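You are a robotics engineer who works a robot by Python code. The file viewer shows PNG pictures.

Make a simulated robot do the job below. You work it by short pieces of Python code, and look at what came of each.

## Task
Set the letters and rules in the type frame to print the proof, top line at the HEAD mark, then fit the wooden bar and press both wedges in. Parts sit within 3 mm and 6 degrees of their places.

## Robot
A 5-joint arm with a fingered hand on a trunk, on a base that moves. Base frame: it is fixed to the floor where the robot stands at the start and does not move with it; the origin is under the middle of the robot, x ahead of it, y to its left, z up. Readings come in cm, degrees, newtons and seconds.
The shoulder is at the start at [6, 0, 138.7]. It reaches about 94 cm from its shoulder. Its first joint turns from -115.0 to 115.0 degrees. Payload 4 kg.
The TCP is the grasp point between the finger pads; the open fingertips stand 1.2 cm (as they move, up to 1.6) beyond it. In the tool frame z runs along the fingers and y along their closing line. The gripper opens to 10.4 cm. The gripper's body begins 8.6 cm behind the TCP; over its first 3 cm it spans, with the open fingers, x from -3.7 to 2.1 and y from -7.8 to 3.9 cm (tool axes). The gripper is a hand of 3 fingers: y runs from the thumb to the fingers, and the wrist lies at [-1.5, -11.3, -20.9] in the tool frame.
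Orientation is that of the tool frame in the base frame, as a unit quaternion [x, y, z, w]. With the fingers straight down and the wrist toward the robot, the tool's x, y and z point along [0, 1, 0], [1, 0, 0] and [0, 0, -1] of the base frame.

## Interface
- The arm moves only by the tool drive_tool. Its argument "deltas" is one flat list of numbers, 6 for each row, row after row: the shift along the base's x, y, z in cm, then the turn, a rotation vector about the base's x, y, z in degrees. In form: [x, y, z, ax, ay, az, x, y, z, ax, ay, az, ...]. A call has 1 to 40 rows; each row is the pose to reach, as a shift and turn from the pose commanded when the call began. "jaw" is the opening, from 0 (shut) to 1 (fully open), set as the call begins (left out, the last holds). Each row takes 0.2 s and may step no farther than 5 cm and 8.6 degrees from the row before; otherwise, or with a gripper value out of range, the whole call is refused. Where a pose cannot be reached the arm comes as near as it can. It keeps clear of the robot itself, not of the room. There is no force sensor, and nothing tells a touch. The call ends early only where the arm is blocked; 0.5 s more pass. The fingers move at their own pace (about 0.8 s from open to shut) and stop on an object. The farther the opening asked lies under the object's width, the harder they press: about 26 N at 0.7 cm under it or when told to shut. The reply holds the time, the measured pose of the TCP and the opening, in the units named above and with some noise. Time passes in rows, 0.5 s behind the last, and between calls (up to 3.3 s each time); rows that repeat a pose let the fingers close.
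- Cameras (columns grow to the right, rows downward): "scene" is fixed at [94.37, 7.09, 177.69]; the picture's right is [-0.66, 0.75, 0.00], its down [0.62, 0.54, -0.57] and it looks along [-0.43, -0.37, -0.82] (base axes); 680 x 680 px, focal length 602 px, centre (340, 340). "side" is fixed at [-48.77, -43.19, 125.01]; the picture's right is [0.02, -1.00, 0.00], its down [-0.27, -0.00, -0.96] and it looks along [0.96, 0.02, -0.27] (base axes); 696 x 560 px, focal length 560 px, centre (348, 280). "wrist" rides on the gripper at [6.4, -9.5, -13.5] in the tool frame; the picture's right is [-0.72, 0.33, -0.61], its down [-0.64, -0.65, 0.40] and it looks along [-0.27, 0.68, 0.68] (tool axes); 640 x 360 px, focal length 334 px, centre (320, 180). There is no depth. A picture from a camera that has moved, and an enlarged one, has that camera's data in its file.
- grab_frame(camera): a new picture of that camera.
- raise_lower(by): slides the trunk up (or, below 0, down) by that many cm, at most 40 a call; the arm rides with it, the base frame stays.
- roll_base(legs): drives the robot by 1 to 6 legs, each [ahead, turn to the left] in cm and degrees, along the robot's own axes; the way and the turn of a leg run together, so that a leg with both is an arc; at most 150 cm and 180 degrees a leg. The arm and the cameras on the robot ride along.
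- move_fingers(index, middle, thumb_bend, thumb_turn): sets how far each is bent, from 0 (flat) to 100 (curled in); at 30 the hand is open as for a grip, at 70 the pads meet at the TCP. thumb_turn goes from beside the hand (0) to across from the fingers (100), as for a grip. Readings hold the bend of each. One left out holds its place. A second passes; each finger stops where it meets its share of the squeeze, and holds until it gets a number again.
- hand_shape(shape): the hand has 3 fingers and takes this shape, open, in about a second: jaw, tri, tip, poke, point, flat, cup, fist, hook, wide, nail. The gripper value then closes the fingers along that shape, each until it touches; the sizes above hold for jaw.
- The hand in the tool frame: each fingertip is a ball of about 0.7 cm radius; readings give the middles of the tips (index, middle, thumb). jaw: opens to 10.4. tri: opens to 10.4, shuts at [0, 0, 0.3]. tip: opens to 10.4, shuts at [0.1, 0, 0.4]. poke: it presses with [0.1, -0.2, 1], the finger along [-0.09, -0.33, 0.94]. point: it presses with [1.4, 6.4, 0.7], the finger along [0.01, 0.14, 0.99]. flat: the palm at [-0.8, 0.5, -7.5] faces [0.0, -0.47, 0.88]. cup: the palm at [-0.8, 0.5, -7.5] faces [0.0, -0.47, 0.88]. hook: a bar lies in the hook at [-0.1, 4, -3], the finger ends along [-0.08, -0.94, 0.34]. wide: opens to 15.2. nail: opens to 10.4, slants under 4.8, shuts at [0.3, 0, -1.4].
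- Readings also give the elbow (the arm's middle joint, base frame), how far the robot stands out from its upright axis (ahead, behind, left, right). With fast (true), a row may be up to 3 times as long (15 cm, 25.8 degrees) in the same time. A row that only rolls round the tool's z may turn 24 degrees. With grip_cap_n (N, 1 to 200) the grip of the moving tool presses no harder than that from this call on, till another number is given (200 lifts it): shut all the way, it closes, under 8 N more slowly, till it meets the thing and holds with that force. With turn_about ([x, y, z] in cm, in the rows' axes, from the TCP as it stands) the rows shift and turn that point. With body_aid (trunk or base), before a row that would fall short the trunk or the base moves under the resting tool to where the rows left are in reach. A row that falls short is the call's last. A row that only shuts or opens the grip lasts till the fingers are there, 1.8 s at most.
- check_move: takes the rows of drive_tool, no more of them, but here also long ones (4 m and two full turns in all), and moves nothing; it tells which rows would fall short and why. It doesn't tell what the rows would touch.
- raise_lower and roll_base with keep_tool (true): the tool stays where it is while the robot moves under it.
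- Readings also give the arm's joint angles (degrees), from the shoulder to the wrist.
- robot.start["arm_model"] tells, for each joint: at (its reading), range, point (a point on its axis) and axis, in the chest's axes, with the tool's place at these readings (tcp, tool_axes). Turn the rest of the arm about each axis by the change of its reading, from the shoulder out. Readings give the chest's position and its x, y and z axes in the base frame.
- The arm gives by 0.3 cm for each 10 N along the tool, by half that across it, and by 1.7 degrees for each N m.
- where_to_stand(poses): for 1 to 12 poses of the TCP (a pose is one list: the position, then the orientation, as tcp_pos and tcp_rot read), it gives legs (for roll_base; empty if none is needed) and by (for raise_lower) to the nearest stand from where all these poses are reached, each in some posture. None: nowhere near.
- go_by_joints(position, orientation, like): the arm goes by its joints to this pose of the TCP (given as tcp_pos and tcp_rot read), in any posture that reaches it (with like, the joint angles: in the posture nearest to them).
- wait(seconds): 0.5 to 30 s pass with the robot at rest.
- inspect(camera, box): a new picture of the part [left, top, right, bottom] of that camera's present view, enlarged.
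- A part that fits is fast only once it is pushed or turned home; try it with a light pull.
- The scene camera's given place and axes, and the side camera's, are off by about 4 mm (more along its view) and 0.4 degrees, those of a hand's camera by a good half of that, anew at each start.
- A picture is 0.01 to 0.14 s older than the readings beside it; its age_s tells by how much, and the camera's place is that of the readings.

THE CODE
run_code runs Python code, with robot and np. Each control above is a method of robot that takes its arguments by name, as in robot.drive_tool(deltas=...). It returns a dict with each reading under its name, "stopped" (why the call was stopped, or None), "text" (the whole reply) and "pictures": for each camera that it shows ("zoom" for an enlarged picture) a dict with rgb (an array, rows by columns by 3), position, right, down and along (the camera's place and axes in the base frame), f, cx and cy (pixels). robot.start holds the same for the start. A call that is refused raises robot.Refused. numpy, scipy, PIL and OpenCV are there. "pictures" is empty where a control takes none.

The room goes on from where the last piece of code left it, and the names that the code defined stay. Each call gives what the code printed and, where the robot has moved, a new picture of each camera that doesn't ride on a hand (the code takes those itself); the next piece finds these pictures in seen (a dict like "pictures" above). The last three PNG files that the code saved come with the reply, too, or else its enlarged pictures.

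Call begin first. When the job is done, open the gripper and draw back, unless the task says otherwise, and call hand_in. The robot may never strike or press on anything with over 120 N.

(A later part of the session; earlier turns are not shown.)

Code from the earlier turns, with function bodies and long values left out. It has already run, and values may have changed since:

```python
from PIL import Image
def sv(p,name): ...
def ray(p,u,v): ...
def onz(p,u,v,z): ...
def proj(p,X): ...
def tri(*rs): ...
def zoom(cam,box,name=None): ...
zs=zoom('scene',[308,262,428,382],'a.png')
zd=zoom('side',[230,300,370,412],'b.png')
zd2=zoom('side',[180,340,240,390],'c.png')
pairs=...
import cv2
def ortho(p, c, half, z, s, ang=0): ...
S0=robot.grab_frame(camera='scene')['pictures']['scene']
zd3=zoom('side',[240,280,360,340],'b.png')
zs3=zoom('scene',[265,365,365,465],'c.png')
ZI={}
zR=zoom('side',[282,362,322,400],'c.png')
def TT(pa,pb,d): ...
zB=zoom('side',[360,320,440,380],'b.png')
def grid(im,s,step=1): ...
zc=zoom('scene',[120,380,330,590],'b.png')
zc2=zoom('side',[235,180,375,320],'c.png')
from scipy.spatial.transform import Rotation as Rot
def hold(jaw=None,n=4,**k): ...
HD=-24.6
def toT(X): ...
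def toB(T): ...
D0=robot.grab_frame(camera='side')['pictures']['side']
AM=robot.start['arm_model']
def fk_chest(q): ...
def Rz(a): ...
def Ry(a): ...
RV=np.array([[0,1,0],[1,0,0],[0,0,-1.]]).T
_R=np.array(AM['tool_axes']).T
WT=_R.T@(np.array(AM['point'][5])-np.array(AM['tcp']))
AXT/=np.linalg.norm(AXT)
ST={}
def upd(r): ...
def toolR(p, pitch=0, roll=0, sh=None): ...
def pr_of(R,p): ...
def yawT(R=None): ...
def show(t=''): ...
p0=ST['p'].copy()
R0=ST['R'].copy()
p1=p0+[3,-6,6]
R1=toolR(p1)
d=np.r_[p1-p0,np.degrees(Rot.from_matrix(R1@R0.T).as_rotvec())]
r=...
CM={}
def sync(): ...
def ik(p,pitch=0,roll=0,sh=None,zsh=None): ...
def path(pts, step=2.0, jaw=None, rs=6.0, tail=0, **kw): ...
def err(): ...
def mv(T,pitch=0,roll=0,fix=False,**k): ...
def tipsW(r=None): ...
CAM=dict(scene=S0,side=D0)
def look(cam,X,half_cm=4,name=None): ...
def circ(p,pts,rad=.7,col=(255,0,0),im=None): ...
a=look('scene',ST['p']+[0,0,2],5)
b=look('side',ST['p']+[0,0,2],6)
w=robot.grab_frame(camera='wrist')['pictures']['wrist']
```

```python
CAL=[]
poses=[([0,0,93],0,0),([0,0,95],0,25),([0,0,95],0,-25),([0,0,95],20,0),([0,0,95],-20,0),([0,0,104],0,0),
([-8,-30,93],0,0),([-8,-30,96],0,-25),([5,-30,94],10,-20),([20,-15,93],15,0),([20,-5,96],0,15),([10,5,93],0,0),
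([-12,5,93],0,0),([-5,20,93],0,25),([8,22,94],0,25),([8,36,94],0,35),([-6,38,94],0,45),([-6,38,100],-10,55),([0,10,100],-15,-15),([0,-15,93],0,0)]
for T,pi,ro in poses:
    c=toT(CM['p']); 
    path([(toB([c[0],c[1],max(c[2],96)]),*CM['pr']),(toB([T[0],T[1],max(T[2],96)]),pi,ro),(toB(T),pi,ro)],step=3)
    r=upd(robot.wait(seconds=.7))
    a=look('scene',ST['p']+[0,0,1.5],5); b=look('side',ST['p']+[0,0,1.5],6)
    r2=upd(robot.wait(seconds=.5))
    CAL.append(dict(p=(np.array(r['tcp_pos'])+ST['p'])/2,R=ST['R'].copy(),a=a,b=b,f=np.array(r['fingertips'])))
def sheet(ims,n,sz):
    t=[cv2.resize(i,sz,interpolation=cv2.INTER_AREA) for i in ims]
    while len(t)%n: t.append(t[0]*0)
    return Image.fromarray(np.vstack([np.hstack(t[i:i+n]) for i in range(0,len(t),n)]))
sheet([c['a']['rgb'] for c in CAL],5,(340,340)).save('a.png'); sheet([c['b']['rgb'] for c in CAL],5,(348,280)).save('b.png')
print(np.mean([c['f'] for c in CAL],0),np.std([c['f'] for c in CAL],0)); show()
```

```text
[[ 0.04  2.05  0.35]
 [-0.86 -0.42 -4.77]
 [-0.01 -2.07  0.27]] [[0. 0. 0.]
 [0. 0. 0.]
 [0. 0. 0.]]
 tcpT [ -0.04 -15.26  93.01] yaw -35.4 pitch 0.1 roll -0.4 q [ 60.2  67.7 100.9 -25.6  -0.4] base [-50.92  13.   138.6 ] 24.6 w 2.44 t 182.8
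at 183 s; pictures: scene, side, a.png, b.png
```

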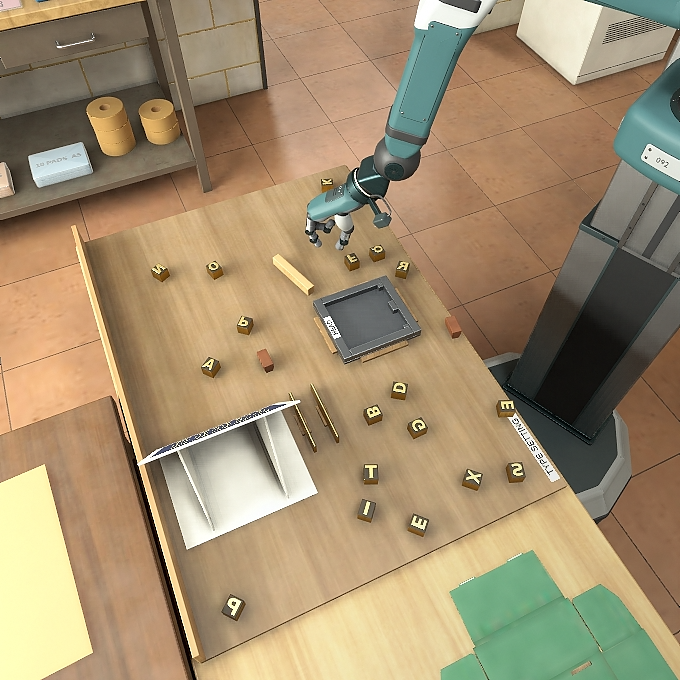

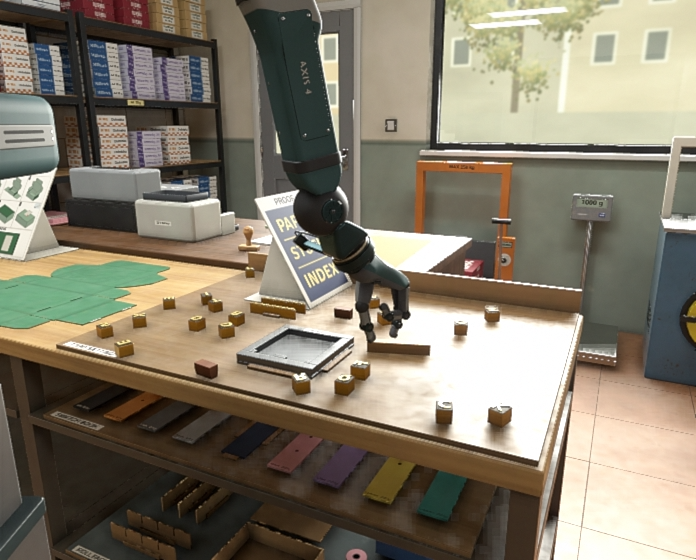

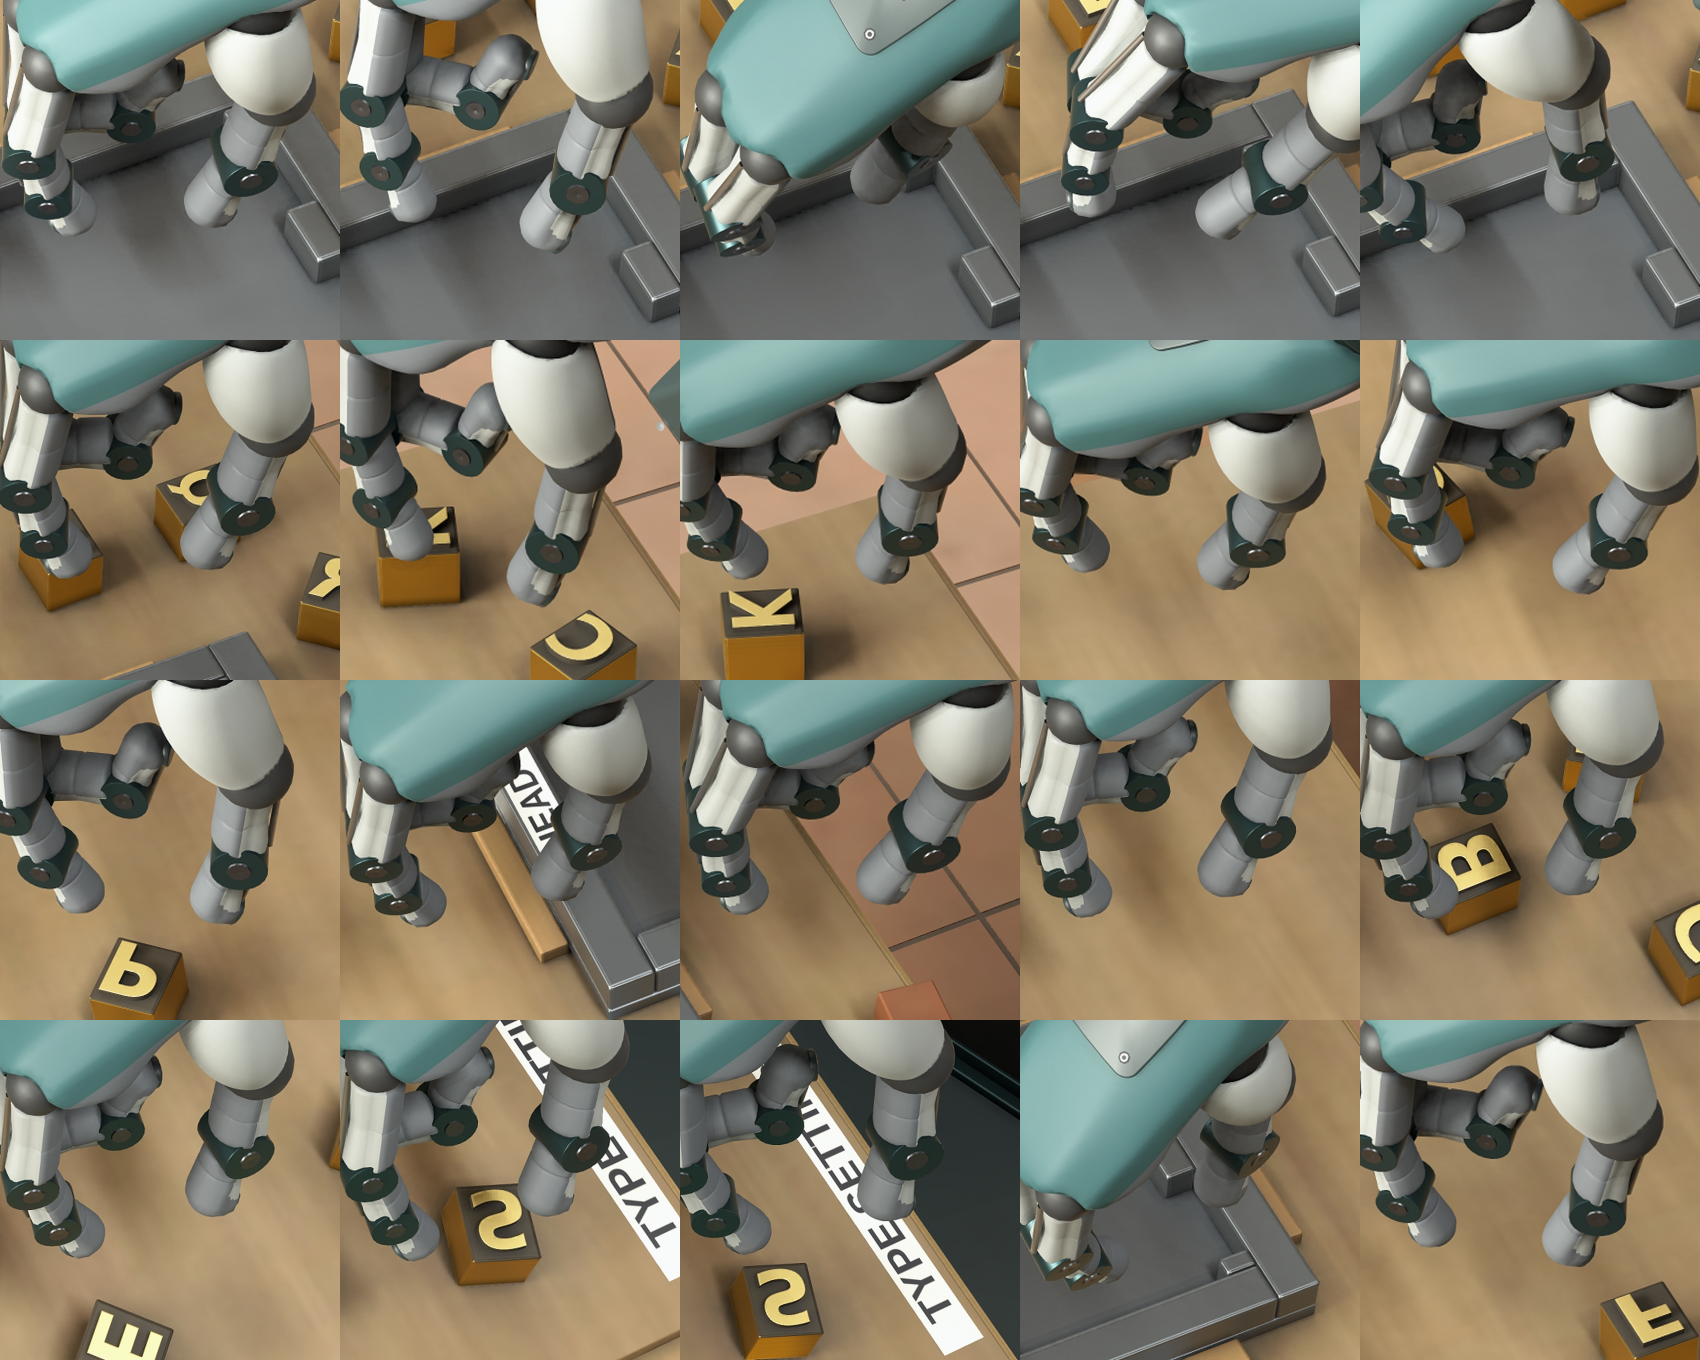

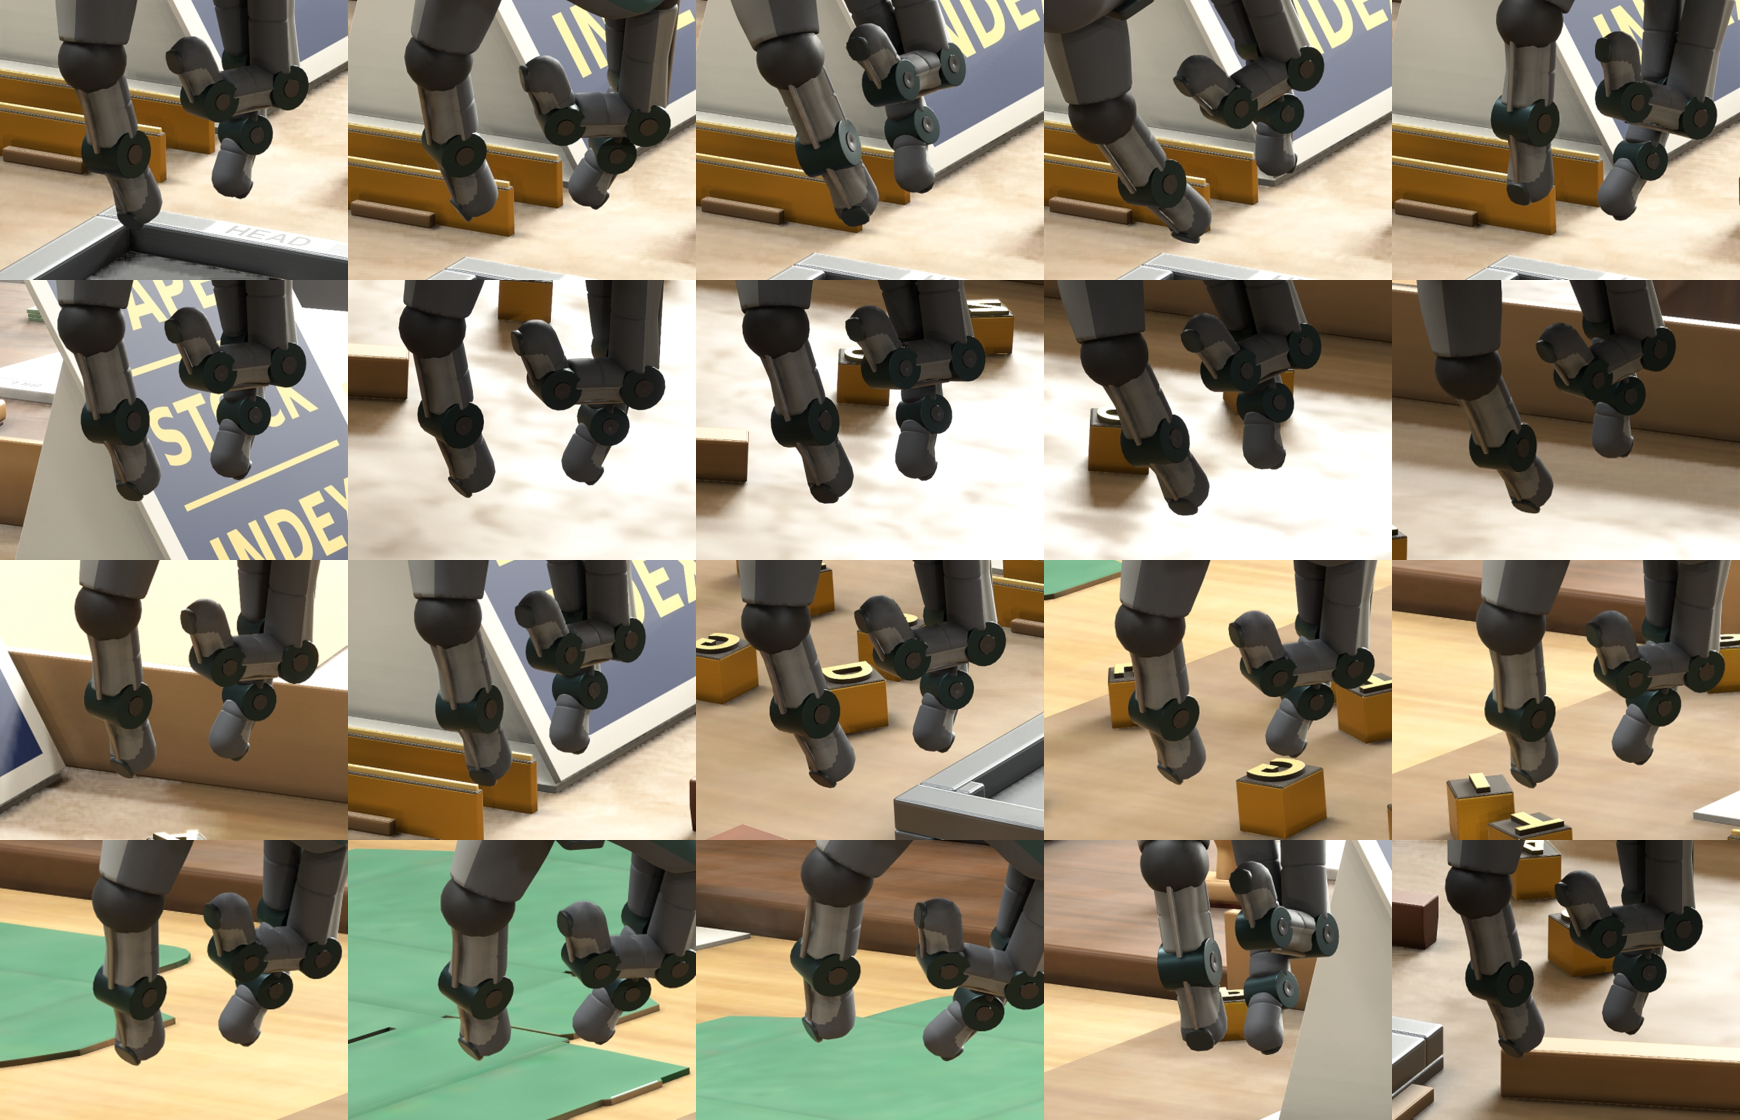

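```python
from scipy.optimize import least_squares
from scipy import ndimage as ndi
seeds={('a','t'):{0:(250,185),1:(577,194),3:(1280,201),4:(1588,163),5:(248,519),6:(551,553),7:(909,541),8:(1256,555),9:(1619,555),10:(239,872),11:(596,854),12:(934,857),13:(1269,839),14:(1610,839),15:(250,1161),16:(586,1152),17:(917,1159),19:(1597,1219)},
('a','i'):{0:(45,214),1:(380,175),3:(1086,185),4:(1403,233),5:(44,547),6:(373,508),7:(707,549),8:(1055,549),9:(1411,543),10:(40,873),11:(392,898),12:(726,888),13:(1061,878),14:(1407,889),15:(55,1232),16:(385,1229),17:(715,1224),19:(1402,1206)},
('a','m'):{0:(130,133),1:(477,111),3:(1186,125),4:(1455,131),5:(128,464),6:(461,456),7:(791,478),8:(1147,483),9:(1510,472),10:(124,801),11:(472,818),12:(816,802),13:(1145,795),14:(1483,797),15:(121,1135),16:(452,1129),17:(778,1128),19:(1488,1139)},
('b','t'):{0:(136,164),1:(464,157),3:(1169,183),4:(1542,120),5:(134,421),6:(464,423),7:(824,424),8:(1175,439),9:(1521,446),10:(137,707),11:(488,709),12:(822,713),13:(1187,714),14:(1540,712),15:(149,997),16:(496,991),17:(843,972),19:(1515,984)},
('b','i'):{0:(256,133),1:(617,160),3:(1290,112),4:(1652,160),5:(255,413),6:(612,427),7:(937,412),8:(1279,402),9:(1630,393),10:(259,700),11:(594,687),12:(957,689),13:(1316,704),14:(1660,698),15:(276,992),16:(638,990),17:(986,1013),19:(1648,969)},
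('b','m'):{0:(291,87),1:(651,125),3:(1308,68),4:(1700,118),5:(288,363),6:(647,387),7:(968,357),8:(1307,348),9:(1660,349),10:(301,664),11:(630,639),12:(992,643),13:(1358,667),14:(1705,668),15:(323,957),16:(688,965),19:(1684,926)}}
OBS=[]; crops=[]
for (c,n),d in seeds.items():
    tw,th=(340,340) if c=='a' else (348,280)
    for i,(u,v) in d.items():
        u=(u-(i%5)*tw)*2; v=(v-(i//5)*th)*2
        im=cv2.GaussianBlur(CAL[i][c]['rgb'].astype(np.float32),(0,0),1.2)
        g=(im[...,0]-im[...,1])/(im[...,1]+10)
        yy,xx=np.mgrid[:im.shape[0],:im.shape[1]]
        m=(g>-0.13)&((xx-u)**2+(yy-v)**2<27**2)
        m=ndi.binary_opening(m,iterations=3); lab,_=ndi.label(m)
        if lab[v,u]==0: print('miss',c,n,i); continue
        m=ndi.binary_fill_holes(lab==lab[v,u]); cu,cv_=xx[m].mean()+.5,yy[m].mean()+.5
        OBS.append((c,n,i,cu,cv_))
        t=CAL[i][c]['rgb'].copy(); t[m^ndi.binary_erosion(m)]=(255,0,0); t=np.pad(t,((40,40),(40,40),(0,0))); crops.append(t[v:v+80,u:u+80])
sheet(crops,18,(80,80)).save('a.png')
def corr(p,x):
    M=Rot.from_rotvec(np.radians(x[3:6])).as_matrix(); q=dict(p); q['position']=np.array(p['position'])+x[:3]
    for k in ('right','down','along'): q[k]=M@np.array(p[k])
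    return q
keys=list(seeds)
def res(x,prior=True):
    out=[]
    for c,n,i,u,v in OBS:
        k=keys.index((c,n)); X=CAL[i]['p']+CAL[i]['R']@x[12+3*k:15+3*k]
        p=corr(CAL[i][c],x[:6] if c=='a' else x[6:12]); d=(X-p['position'])@p['along']
        out+=list((proj(p,X)-[u,v])*d/p['f'])
    if prior: out+=list(x[:12]*0.03/0.5)
    return np.array(out)
sol=least_squares(res,np.zeros(30),loss='soft_l1',f_scale=.04); XC=sol.x
print(XC[:6],XC[6:12]); print(XC[12:].reshape(6,3)); e=res(XC,False).reshape(-1,2); print(e.std(0),np.abs(e).max(0))
cov=np.linalg.inv(sol.jac.T@sol.jac)*e.var(); print(np.sqrt(np.diag(cov)))
```

```text
miss a i 0
miss a i 13
miss a i 16
miss a m 4
[-0.18  0.02  0.07  0.01 -0.05 -0.51] [-0.38  0.27  0.55 -0.02  0.26 -0.01]
[[ 0.83 -2.96 -1.73]
 [ 0.79  3.07 -0.97]
 [-0.24  0.54 -3.17]
 [-0.62 -2.56 -1.86]
 [-0.61  2.86 -1.23]
 [-1.86  3.44 -3.13]]
[0.07 0.1 ] [0.19 0.45]
[0.28 0.26 0.25 0.18 0.16 0.08 0.16 0.23 0.25 0.1  0.13 0.11 0.16 0.2  0.16 0.17 0.21 0.2  0.15 0.2  0.17 0.22 0.2  0.17 0.21 0.19 0.15 0.18 0.18
 0.16]
at 183 s; pictures: a.png
```

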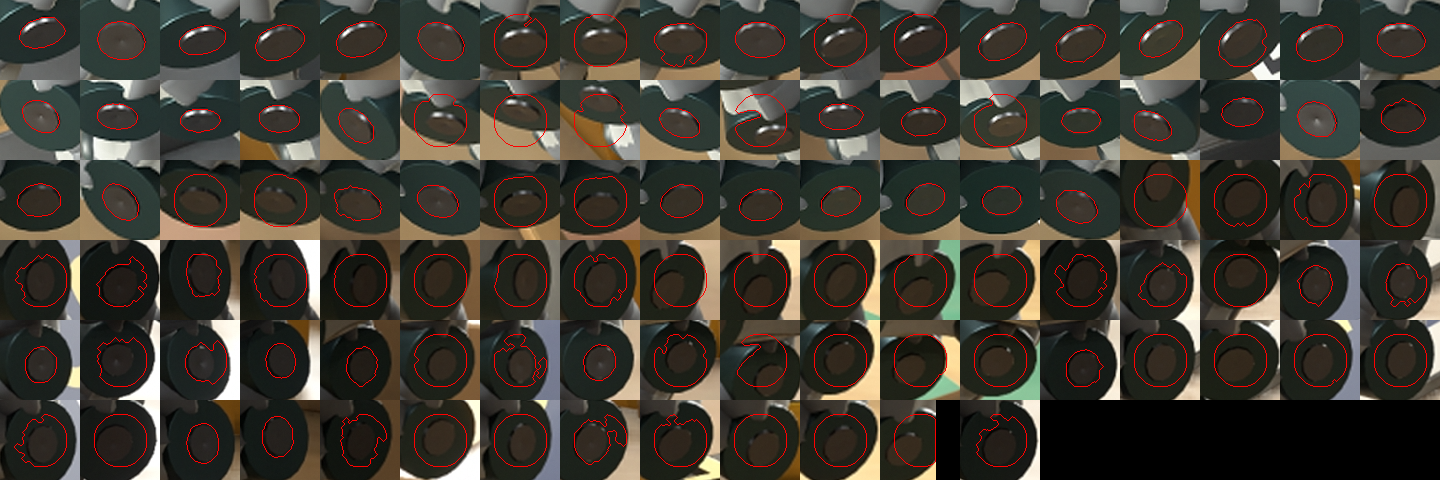

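```python
OBS=[];crops=[]
for (c,n),d in seeds.items():
    k=keys.index((c,n))
    for i in d:
        C=CAL[i]; p=corr(C[c],XC[:6] if c=='a' else XC[6:12]); X=C['p']+C['R']@XC[12+3*k:15+3*k]
        u0,v0=proj(p,X)
        nrm={'t':np.array([1,-.28,.05]),'i':np.array([1,.12,.15]),'m':np.array([1,0,0])}[n]; nrm=nrm/np.linalg.norm(nrm)
        e1=np.cross(nrm,[0,0,1]); e1/=np.linalg.norm(e1); e2=np.cross(nrm,e1)
        J=np.array([proj(p,X+C['R']@e1*.3)-[u0,v0],proj(p,X+C['R']@e2*.3)-[u0,v0]]).T/.3
        yy,xx=np.mgrid[-45:46,-45:46]; rr=np.linalg.norm(np.stack([xx,yy],-1)@np.linalg.inv(J).T,axis=-1)
        rad=.35 if n=='t' else .31
        K=(rr<rad)/(rr<rad).sum()-((rr>rad)&(rr<rad+.2))/((rr>rad)&(rr<rad+.2)).sum()
        im=cv2.GaussianBlur(C[c]['rgb'].astype(np.float32),(0,0),1.)
        g=np.clip((im[...,0]-im[...,1])/(im[...,1]+10),-.2,.0)
        sc=cv2.filter2D(g,-1,K.astype(np.float32))
        Y,Xx=np.mgrid[:g.shape[0],:g.shape[1]]; sc[(Xx-u0)**2+(Y-v0)**2>18**2]=-9
        m=sc>sc.max()*.93; u,v=Xx[m].mean()+.5,Y[m].mean()+.5
        OBS.append((c,n,i,u,v)); t=np.pad(C[c]['rgb'],((45,45),(45,45),(0,0)))[int(v):int(v)+91,int(u):int(u)+91].copy()
        t=np.clip(t*1.8,0,255).astype(np.uint8); mm=rr<rad; t[mm^ndi.binary_erosion(mm)]=(255,0,0); crops.append(t)
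sheet(crops,18,(91,91)).save('a.png')
STAT=[(zs,a,zd,b) for a,b in pairs.values()]+[(ZI['R'],a,zR,b) for a,b in [((436,270),(268,308)),((304,239),(472,275)),((421,266),(273,268)),((391,357),(217,189))]]+[(ZI['BAR'],a,zB,b) for a,b in [((218,168),(614,238)),((519,438),(61,208))]]+[(zs3,a,zd3,b) for a,b in [((505,490),(58,243)),((178,184),(377,251))]]+[(zc,(583,67),zc2,(146,76)),(zc,(59,272),zc2,(348,37)),(ZI['W2'],(360,212),zd2,(344,312))]
def res2(x):
    o=list(res(x))
    for pa,a,pb,b in STAT:
        (o1,d1),(o2,d2)=ray(corr(pa,x[:6]),*a),ray(corr(pb,x[6:12]),*b); n=np.cross(d1,d2); o.append((o1-o2)@n/np.linalg.norm(n)*.6)
    return np.array(o)
sol=least_squares(res2,XC,loss='soft_l1',f_scale=.03); XC=sol.x
print(XC[:6],XC[6:12]); print(XC[12:].reshape(6,3)); e=res(XC,False).reshape(-1,2); print(e.std(0),np.abs(e).max(0),res2(XC)[-len(STAT):]/.6)
for c in 'ab':
    print(c,[ (i,np.round(np.mean([e[j] for j,o in enumerate(OBS) if o[0]==c and o[2]==i],0),2).tolist()) for i in seeds[('a','t')]])
for k,(a,b) in pairs.items():
    X,_=tri(ray(corr(zs,XC[:6]),*a),ray(corr(zd,XC[6:12]),*b)); print(k,toT(X),_)
```

```text
[ 0.01 -0.07  0.19  0.11 -0.03 -0.52] [-0.36  0.08  0.39  0.08  0.22  0.05]
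[[ 0.91 -2.9  -1.69]
 [ 0.88  3.12 -0.93]
 [-0.16  0.61 -3.13]
 [-0.78 -2.64 -1.79]
 [-0.63  2.9  -1.11]
 [-1.98  3.36 -3.06]]
[0.06 0.07] [0.33 0.18] [ 0.06 -0.13  0.04  0.09  0.01 -0.03 -0.17 -0.01  0.07  0.06  0.04  0.01  0.03  0.01 -0.09 -0.03 -0.09 -0.  ]
a [(0, [-0.01, 0.01]), (1, [-0.01, -0.13]), (3, [-0.04, 0.07]), (4, [-0.01, -0.02]), (5, [0.03, 0.07]), (6, [0.1, -0.08]), (7, [-0.02, -0.0]), (8, [0.1, -0.01]), (9, [-0.01, 0.01]), (10, [0.02, 0.01]), (11, [-0.11, -0.01]), (12, [-0.02, 0.06]), (13, [0.05, -0.01]), (14, [0.09, -0.05]), (15, [-0.02, 0.08]), (16, [-0.01, -0.07]), (17, [0.03, -0.0]), (19, [-0.04, 0.03])]
b [(0, [-0.02, -0.06]), (1, [0.03, -0.12]), (3, [-0.01, -0.05]), (4, [0.01, -0.01]), (5, [-0.01, 0.18]), (6, [-0.04, -0.01]), (7, [-0.0, -0.01]), (8, [-0.07, -0.03]), (9, [0.04, 0.04]), (10, [0.04, 0.05]), (11, [0.15, 0.0]), (12, [-0.0, 0.03]), (13, [-0.03, 0.03]), (14, [-0.06, -0.08]), (15, [0.01, -0.06]), (16, [-0.07, 0.01]), (17, [-0.03, 0.08]), (19, [0.09, 0.15])]
HR [ 7.11 -7.02 88.7 ] [0.03, 0.03]
FR [-8.13 -6.82 88.87] [0.06, 0.06]
FL [-8.11  7.33 88.78] [0.02, 0.02]
HL [ 7.2   7.2  88.79] [0.04, 0.04]
FLb [-8.14  7.41 86.97] [0.01, 0.01]
iHL [ 5.57  5.74 88.79] [0.02, 0.02]
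iHR [ 5.58 -5.61 88.72] [0.08, 0.08]
at 183 s; pictures: a.png
```

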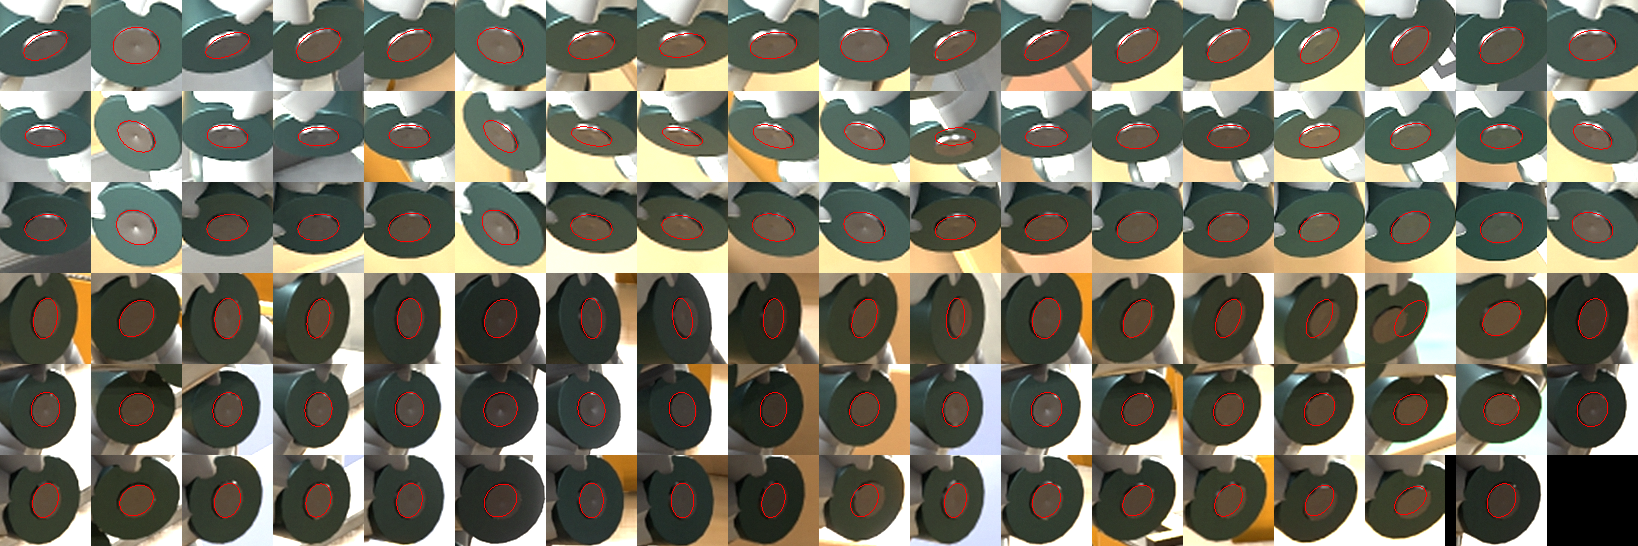

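```python
XS,XD=XC[:6].copy(),XC[6:12].copy()
_zoom_raw=zoom
def zoom(cam,box,name=None):
    p=robot.inspect(camera=cam,box=[int(x) for x in box])['pictures']['zoom']
    if name: sv(p,name)
    return corr(p,XS) if cam=='scene' else corr(p,XD) if cam=='side' else p
CAM=dict(scene=corr(S0,XS),side=corr(D0,XD))
ZIc={k:corr(p,XS) for k,p in ZI.items()}; zsc=corr(zs,XS)
O2=toB([-0.48,0.17]); HD=-25.15
eU=np.array([np.cos(np.radians(HD)),np.sin(np.radians(HD))]); eW=np.array([-eU[1],eU[0]])
ZT=86.97
def samp(img,uv): return ndi.map_coordinates(img,[uv[...,1]-.5,uv[...,0]-.5],order=1,mode='nearest')
def rect(x,a,b):
    t=np.radians(x[2]); u=np.array([np.cos(t),np.sin(t)]); w=np.array([-u[1],u[0]])
    return [np.array(x[:2])+u*a/2*s+w*b/2*k for s,k in ((1,1),(-1,1),(-1,-1),(1,-1))]
def edge_score(p,chs,x,a,b,z,n=14,d=.035):
    c=rect(x,a,b); s=0
    for i in range(4):
        A,B=c[i],c[(i+1)%4]; t=np.linspace(.08,.92,n)[:,None]; Q=A+(B-A)*t; nr=np.array([(B-A)[1],-(B-A)[0]]); nr/=np.linalg.norm(nr)
        ui=proj(p,toB(np.c_[Q-nr*d,np.full(n,z)])); uo=proj(p,toB(np.c_[Q+nr*d,np.full(n,z)]))
        s+=np.median(samp(chs,uo)-samp(chs,ui))
    return s
from scipy.optimize import minimize
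def satimg(p,sg=1.2):
    im=cv2.GaussianBlur(p['rgb'].astype(np.float32),(0,0),sg); return (im[...,0]-im[...,2])/(im[...,0]+20)
def glyphimg(p):
    im=p['rgb'].astype(np.float32); return np.clip((im[...,1]-150)/45,0,1)*np.clip((im[...,1]-im[...,2]-18)/15,0,1)*np.clip((im[...,1]/(im[...,0]+1)-.83)/.04,0,1)
TH0=dict(K=160,C=-161,F=90,Q=180,R=-132,N=-60,O=-75,P1=138,A=-140,D=145,B=180,G=0,E1=-25,T=-113,X=-45,S=-20,I=47,E2=133,P2=-140)
POSE={};tiles=[];dims=[]
for k,th in TH0.items():
    p=ZIc[k]; g=glyphimg(p)>.5; lab,nl=ndi.label(g); cs=ndi.center_of_mass(g,lab,range(1,nl+1)); sz=ndi.sum(g,lab,range(1,nl+1))
    j=min([j for j in range(nl) if sz[j]>800],key=lambda j:np.hypot(cs[j][0]-330,cs[j][1]-340))
    c=toT(onz(p,cs[j][1],cs[j][0],ZT+2.27))[:2]; ch=satimg(p,3)
    best=max(((edge_score(p,ch,[c[0]+du,c[1]+dw,th+dt],2.5,2.2,ZT+2,6,.07),du,dw,dt) for du in np.arange(-.3,.31,.1) for dw in np.arange(-.3,.31,.1) for dt in (-6,-3,0,3,6)))
    ch=satimg(p)
    f=lambda y:-edge_score(p,ch,[y[0],y[1],y[2]*40],y[3],y[4],ZT+2)
    y0=np.array([c[0]+best[1],c[1]+best[2],(th+best[3])/40,2.5,2.2])
    y=minimize(f,y0,method='Nelder-Mead',options=dict(initial_simplex=np.vstack([y0,y0+np.eye(5)*.05]),xatol=.002)).x
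    POSE[k]=np.array([y[0],y[1],y[2]*40]); dims.append(y[3:]); print(k,POSE[k],y[3:])
    t=ortho(p,toB(POSE[k][:2]),2,ZT+2,60,HD+POSE[k][2]).copy(); cv2.rectangle(t,(120-66,120-75),(120+66,120+75),(255,0,0),1); tiles.append(t)
print(np.median(dims,0)); sheet(tiles,7,(240,240)).save('a.png')
Image.fromarray(grid(ortho(zsc,O2,9,ZT+1.8,50,HD),50)).save('b.png')
```

```text
K [ -7.71 -36.01 161.33] [2.49 2.14]
C [ -10.33  -29.13 -161.7 ] [2.51 2.14]
F [ -3.32 -13.48  91.74] [2.48 2.15]
Q [ -8.91 -13.5  181.46] [2.48 2.14]
R [ -11.57   -7.63 -132.1 ] [2.6  2.19]
N [ 32.12 -26.31 -59.51] [2.47 2.24]
O [ 22.24 -22.56 -74.29] [2.48 2.15]
P1 [ 21.36  -7.42 139.4 ] [2.51 2.2 ]
A [  29.59   -1.23 -139.59] [2.5  2.13]
D [  1.61  16.47 144.46] [2.53 2.14]
B [  7.75  18.79 179.39] [2.47 2.13]
G [ 2.13 23.97  2.25] [2.47 2.12]
E1 [-13.13  26.83 -22.34] [2.45 2.14]
T [  12.6    28.03 -113.7 ] [2.48 2.19]
X [ -1.45  35.29 -44.27] [2.48 2.12]
S [ -8.44  37.26 -20.36] [2.51 2.21]
I [15.73 33.   48.45] [2.46 2.2 ]
E2 [  9.63  38.08 133.5 ] [2.47 2.19]
P2 [  38.43   37.81 -137.79] [2.43 2.09]
[2.48 2.14]
at 183 s; pictures: a.png, b.png
```

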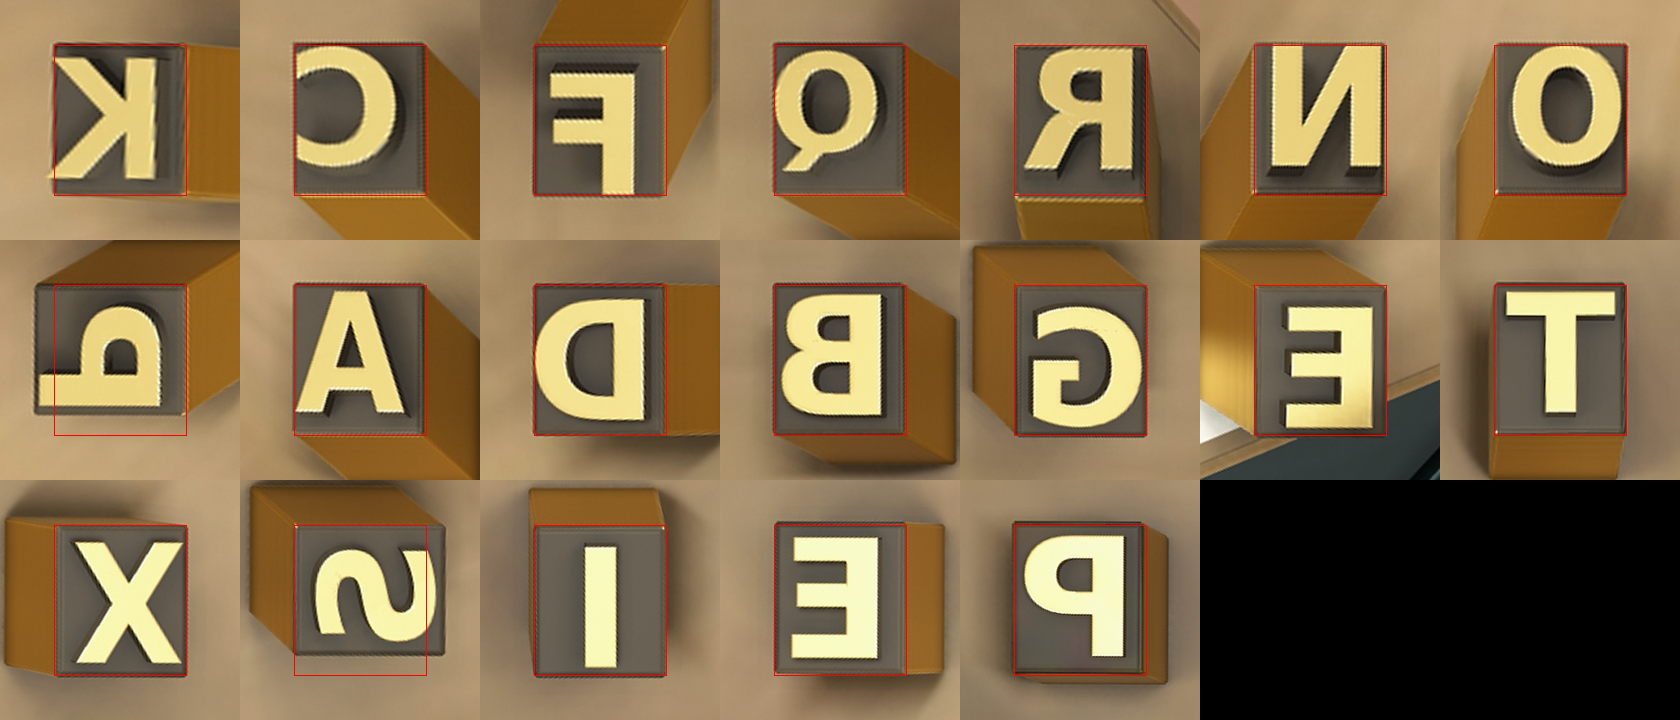

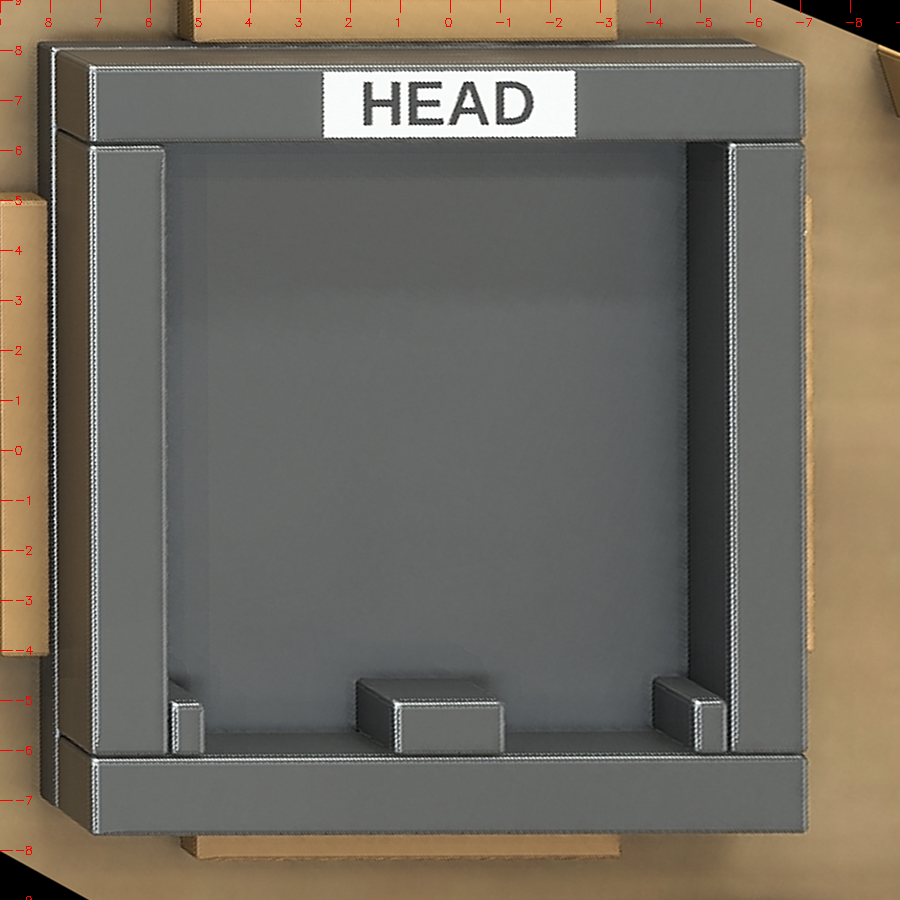

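```python
O2=toB([0.02,0.06]); 
for k in POSE: POSE[k][:2]-=[0.02,0.06]
POSE['P1']=np.array([21.25,-7.28,49.4]); POSE['S']=np.array([-8.36,37.0,69.6])
def fitbox(p,x0,z,a=2.49,b=2.16):
    ch=satimg(p,3); x0=np.array(x0,float)
    best=max(((edge_score(p,ch,x0+[du,dw,dt],a,b,z,6,.07),du,dw,dt) for du in np.arange(-.3,.31,.1) for dw in np.arange(-.3,.31,.1) for dt in (-3,0,3)))
    ch=satimg(p); y0=(x0+best[1:])/[1,1,40]
    y=minimize(lambda y:-edge_score(p,ch,y*[1,1,40],a,b,z),y0,method='Nelder-Mead',options=dict(initial_simplex=np.vstack([y0,y0+np.eye(3)*.05]),xatol=.002)).x
    return y*[1,1,40]
for k in ('P1','S'): POSE[k]=fitbox(ZIc[k],POSE[k],ZT+2); print(k,POSE[k])
GH=2.26
def orthoF(p,img,c,half,z,s,ang):
    q=dict(p); q['rgb']=img; return ortho(q,toB(c[:2]),half,z,s,HD+ang)
TPL={};tiles=[]
for k in POSE:
    t=np.clip(orthoF(ZIc[k],glyphimg(ZIc[k]),POSE[k],1.25,ZT+GH,40,POSE[k][2]),0,1); TPL[k]=t
    m=t>.5; ys,xs=np.where(m); print(k,'off',np.round([(49.5-(ys.min()+ys.max())/2)/40,(49.5-(xs.min()+xs.max())/2)/40],2),end='; ')
    tiles.append(ortho(ZIc[k],toB(POSE[k][:2]),1.5,ZT+GH,80,HD+POSE[k][2]))
sheet(tiles,7,(240,240)).save('a.png')
import glob,os
fs=[f for d in ['/usr/share/fonts']+[os.path.dirname(os.path.dirname(np.__file__))] for f in glob.glob(d+'/**/DejaVuSans*Bold.ttf',recursive=True)]; print(fs)
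a=zoom('side',[285,228,325,260]); b=zoom('side',[318,252,348,282])
Image.fromarray(np.hstack([a['rgb'],cv2.resize(b['rgb'],(560,a['rgb'].shape[0]))])).save('b.png')
Image.fromarray(np.hstack([ortho(ZIc[k],toB(POSE[k][:2]),1.4,ZT+GH,200,HD+POSE[k][2]) for k in ('S','X')])).save('c.png')
```

```text
P1 [21.11 -7.47 49.06]
S [-8.34 37.   69.06]
K off [0.   0.02]; C off [0.02 0.02]; F off [-0.02  0.01]; Q off [0.02 0.04]; R off [-0.05 -0.01]; N off [0.02 0.02]; O off [ 0.06 -0.09]; P1 off [-0.1  -0.02]; A off [0.01 0.04]; D off [0.   0.02]; B off [0.02 0.02]; G off [-0.02 -0.02]; E1 off [-0.02 -0.01]; T off [0.02 0.  ]; X off [-0.02 -0.04]; S off [-0.02  0.02]; I off [-0.02  0.01]; E2 off [ 0.04 -0.01]; P2 off [0.05 0.04]; []
at 183 s; pictures: a.png, b.png, c.png
```

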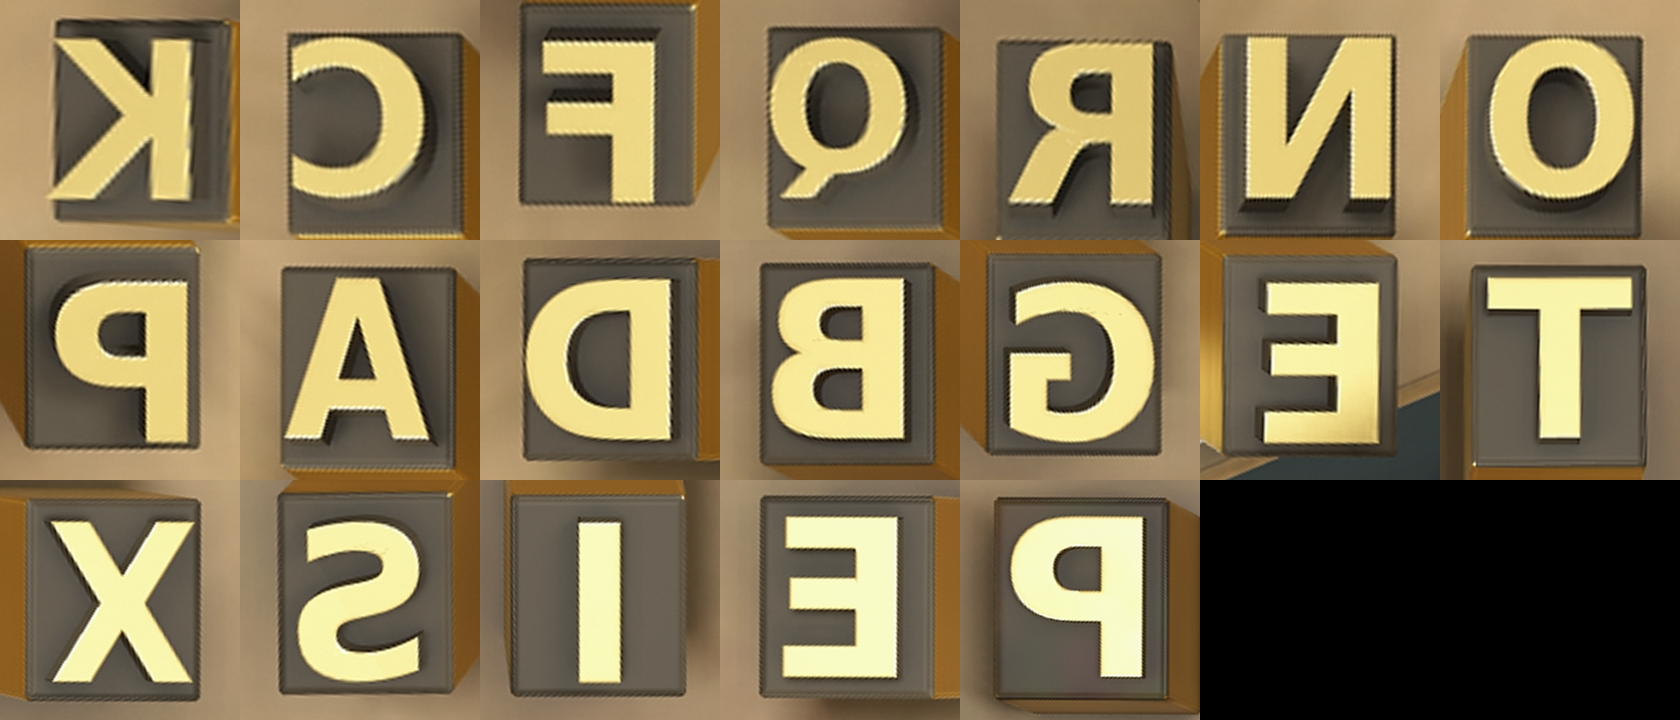

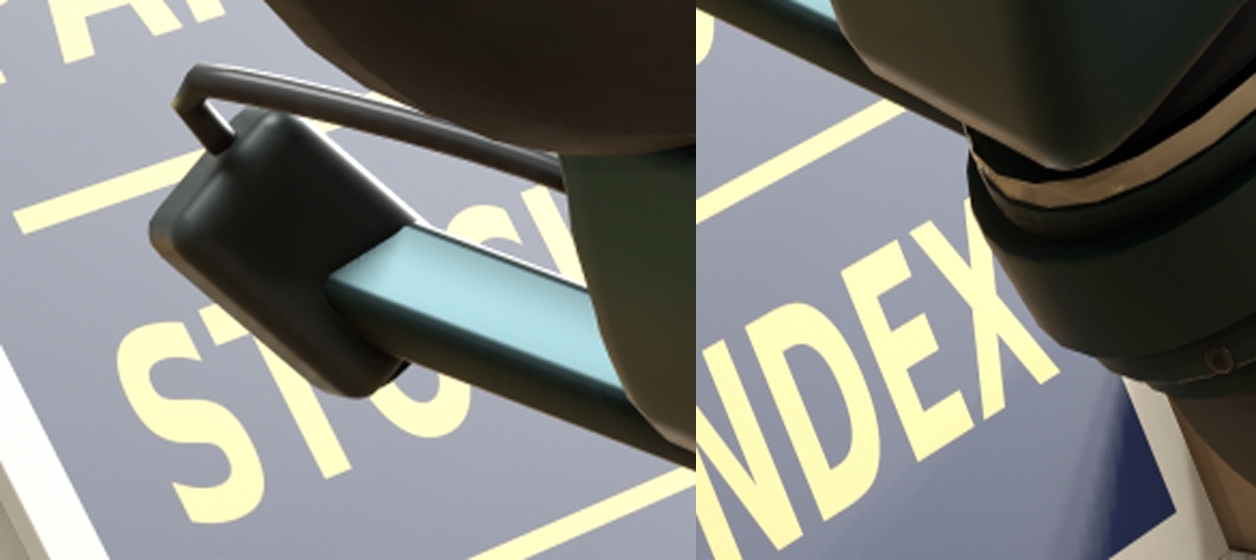

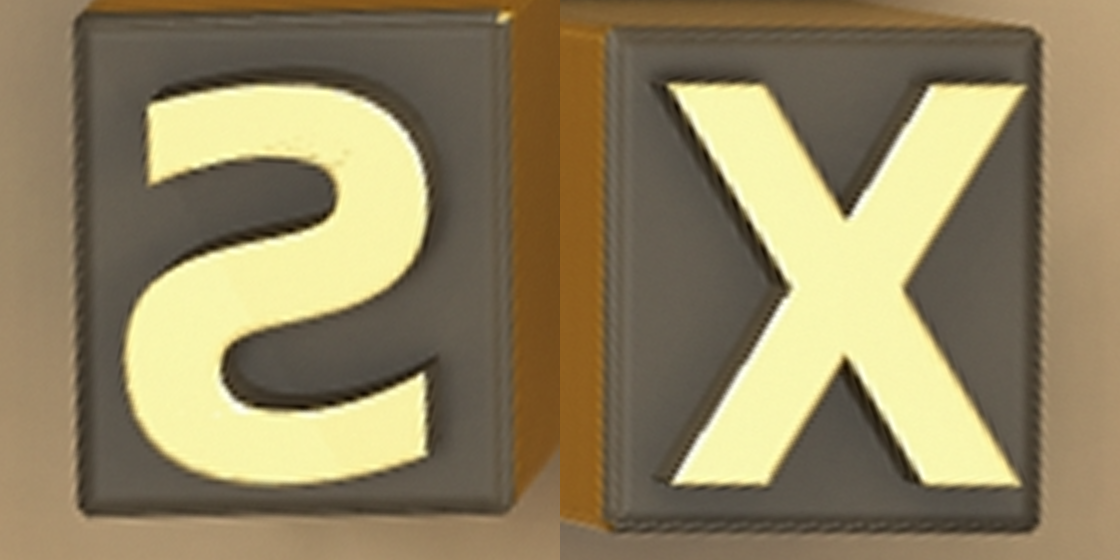

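```python
def wrap(a): return (a+180)%360-180
for k in POSE:
    p=ZIc[k]; g=cv2.cvtColor(p['rgb'],cv2.COLOR_RGB2GRAY).astype(np.float32); ds=np.arange(-4,4.01,.25); sc=[]
    for d in ds:
        t=orthoF(p,g,POSE[k],1.6,ZT+2.1,60,POSE[k][2]+d); sc.append((np.diff(t.mean(0))**2).sum()+(np.diff(t.mean(1))**2).sum())
    d=ds[np.argmax(ndi.gaussian_filter1d(sc,1.5))]; POSE[k][2]+=d
    t=orthoF(p,glyphimg(p),POSE[k],1.25,ZT+GH,80,POSE[k][2]); m=ndi.binary_opening(t>.5,iterations=1); lab,n=ndi.label(m); m=lab==1+np.argmax(ndi.sum(m,lab,range(1,n+1))); ys,xs=np.where(m)
    o=np.array([99.5-(ys.min()+ys.max())/2,99.5-(xs.min()+xs.max())/2])/80; POSE[k][:2]+=Rz(POSE[k][2])[:2,:2]@o
    TPL[k]=np.clip(orthoF(p,glyphimg(p),POSE[k],1.2,ZT+GH,30,POSE[k][2]),0,1); print(k,d,o,POSE[k],end=' | ')
POSE['X'][2]+=180; TPL['X']=TPL['X'][::-1,::-1].copy()
START={k:v.copy() for k,v in POSE.items()}
_g=(35.5-np.arange(72))/30; GU,GW=np.meshgrid(_g,_g,indexing='ij'); _in=(np.abs(GW)<1.05)
def locate(k,guess=None,z0=None,p=None,rng=.8,arng=12,store=True):
    guess=np.array(POSE[k] if guess is None else guess,float); z=(ZT if z0 is None else z0)+GH
    if p is None: p=look('scene',toB([guess[0],guess[1],z]),max(4,rng+2.5))
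    G=glyphimg(p); T=TPL[k]; Wt=(T*2-1)*_in
    best=(-1e9,)
    for a in np.arange(-arng,arng+.1,3):
        n=int(rng*30); im=orthoF(p,G,guess,(72+2*n)/60+1e-6,z,30,guess[2]+a)
        s=cv2.matchTemplate(im.astype(np.float32),Wt.astype(np.float32),cv2.TM_CCORR); i,j=np.unravel_index(s.argmax(),s.shape)
        if s.max()>best[0]: best=(s.max(),*(guess[:2]+Rz(guess[2]+a)[:2,:2]@[(n-i)/30,(n-j)/30]),guess[2]+a)
    Gs=cv2.GaussianBlur(G,(0,0),1.0)
    def f(y):
        R=Rz(y[2]*40)[:2,:2]; Q=np.stack([GU,GW],-1)@R.T+y[:2]
        return -(samp(Gs,proj(p,toB(np.concatenate([Q,np.full((72,72,1),z)],-1))))*Wt).sum()/(T*Wt).sum()
    y0=np.array(best[1:])/[1,1,40]
    r=minimize(f,y0,method='Nelder-Mead',options=dict(initial_simplex=np.vstack([y0,y0+np.eye(3)*.04]),xatol=.002,fatol=1e-4))
    x=r.x*[1,1,40]; x[2]=wrap(x[2]); ST['lastpic']=p
    if store and -r.fun>.7: POSE[k]=x
    return x,round(-r.fun,2)
def baseT(): return np.r_[toT(ST['c'][:2]),wrap(ST['h']-HD)]
def armaz():
    d=toT(CM['p'][:2])-toT(ST['sh']); return np.degrees(np.arctan2(d[1],d[0])),np.linalg.norm(d)
def polar(az,r,z,pr=None):
    a0,r0=armaz(); s=toT(ST['sh']); z0=CM['p'][2]; pr0=CM['pr'].copy(); pr=pr0 if pr is None else np.array(pr,float)
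    n=int(max(1,np.ceil(abs(az-a0)/12))); pts=[]
    for i in range(1,n+1):
        t=i/n; a=np.radians(a0+(az-a0)*t); rr=r0+(r-r0)*t
        pts.append((toB([s[0]+rr*np.cos(a),s[1]+rr*np.sin(a),z0+(z-z0)*t]),*(pr0+(pr-pr0)*t)))
    return path(pts,step=4,rs=7)
def roll(ahead,turn):
    r=upd(robot.roll_base(legs=[[float(ahead),float(turn)]])); sync()
    ex=[l for l in r['text'].split('\n') if 'bump' in l or 'crawl' in l]
    if ex: print(ex)
    if r['stopped']: raise RuntimeError('base stopped')
ZC=97.0; RC=52
def turn_to(h):
    while abs(h-baseT()[2])>1.0:
        d=np.clip(h-baseT()[2],-70,70); az,r=armaz(); b=baseT()[2]
        if abs(az+d)>38 or abs(az)>40 or r>RC+6:
            polar(np.clip(-d/2,b-105,b+105),RC,max(ZC,CM['p'][2]))
        roll(0,d)
        if abs(d)<70: break
mv([0,-15,ZC]); polar(-10,RC,ZC); show()
for k in ('K','D','P2','O'): print(k,locate(k))
roll(-2.4,0); show(); turn_to(90); show()
```

```text
K -0.5 [0.   0.02] [ -7.74 -36.09 160.83] | C 0.25 [0.03 0.03] [ -10.36  -29.22 -161.45] | F -0.25 [-0.03  0.02] [ -3.36 -13.57  91.49] | Q 0.0 [0.02 0.03] [ -8.95 -13.59 181.46] | R -0.25 [-0.04 -0.01] [ -11.57   -7.65 -132.35] | N -0.25 [0.03 0.03] [ 32.13 -26.38 -59.76] | O -0.25 [ 0.02 -0.02] [ 22.2  -22.65 -74.54] | P1 0.25 [-0.03 -0.02] [21.11 -7.5  49.31] | A -0.25 [0.01 0.04] [  29.59   -1.32 -139.84] | D 0.0 [0.01 0.01] [  1.58  16.4  144.46] | B 0.0 [0.02 0.03] [  7.71  18.71 179.39] | G 0.0 [-0.03 -0.03] [ 2.09 23.89  2.25] | E1 -0.25 [-0.04 -0.01] [-13.19  26.77 -22.59] | T 0.0 [0.03 0.  ] [  12.57   27.95 -113.7 ] | X -0.25 [-0.03 -0.03] [ -1.51  35.23 -44.52] | S 0.5 [-0.03  0.02] [-8.36 36.99 69.56] | I 0.0 [-0.03  0.  ] [15.69 32.91 48.45] | E2 -0.25 [0.04 0.  ] [  9.58  38.05 133.25] | P2 -0.25 [0.04 0.04] [  38.41   37.68 -138.04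] |  tcpT [ 5.8   5.64 97.16] yaw -11.6 pitch 0.1 roll -0.5 q [ 37.2  59.9 111.  -28.1  -0.5] base [-50.6  12.3 138.6] 25.1 w 2.44 t 185.3
K (array([ -7.74, -36.09, 160.78]), np.float64(0.96))
D (array([  1.58,  16.4 , 144.45]), np.float64(0.97))
P2 (array([  38.41,   37.69, -137.98]), np.float64(0.98))
O (array([ 22.2 , -22.65, -74.59]), np.float64(0.96))
 tcpT [ 3.6   4.63 97.23] yaw -11.6 pitch 0.1 roll -0.2 q [ 37.   59.9 111.1 -28.1  -0.3] base [-53.03  11.3  138.54] 25.1 w 2.44 t 186.4
 tcpT [-9.11 45.31 97.09] yaw 31.5 pitch 0.1 roll -0.4 q [ 59.3  59.7 111.2 -28.   -0.3] base [-52.85  11.31 138.7 ] 90.4 w 2.44 t 191.4
at 191 s; pictures: scene, side, 249_zoom.png, 250_zoom.png, 251_zoom.png
```

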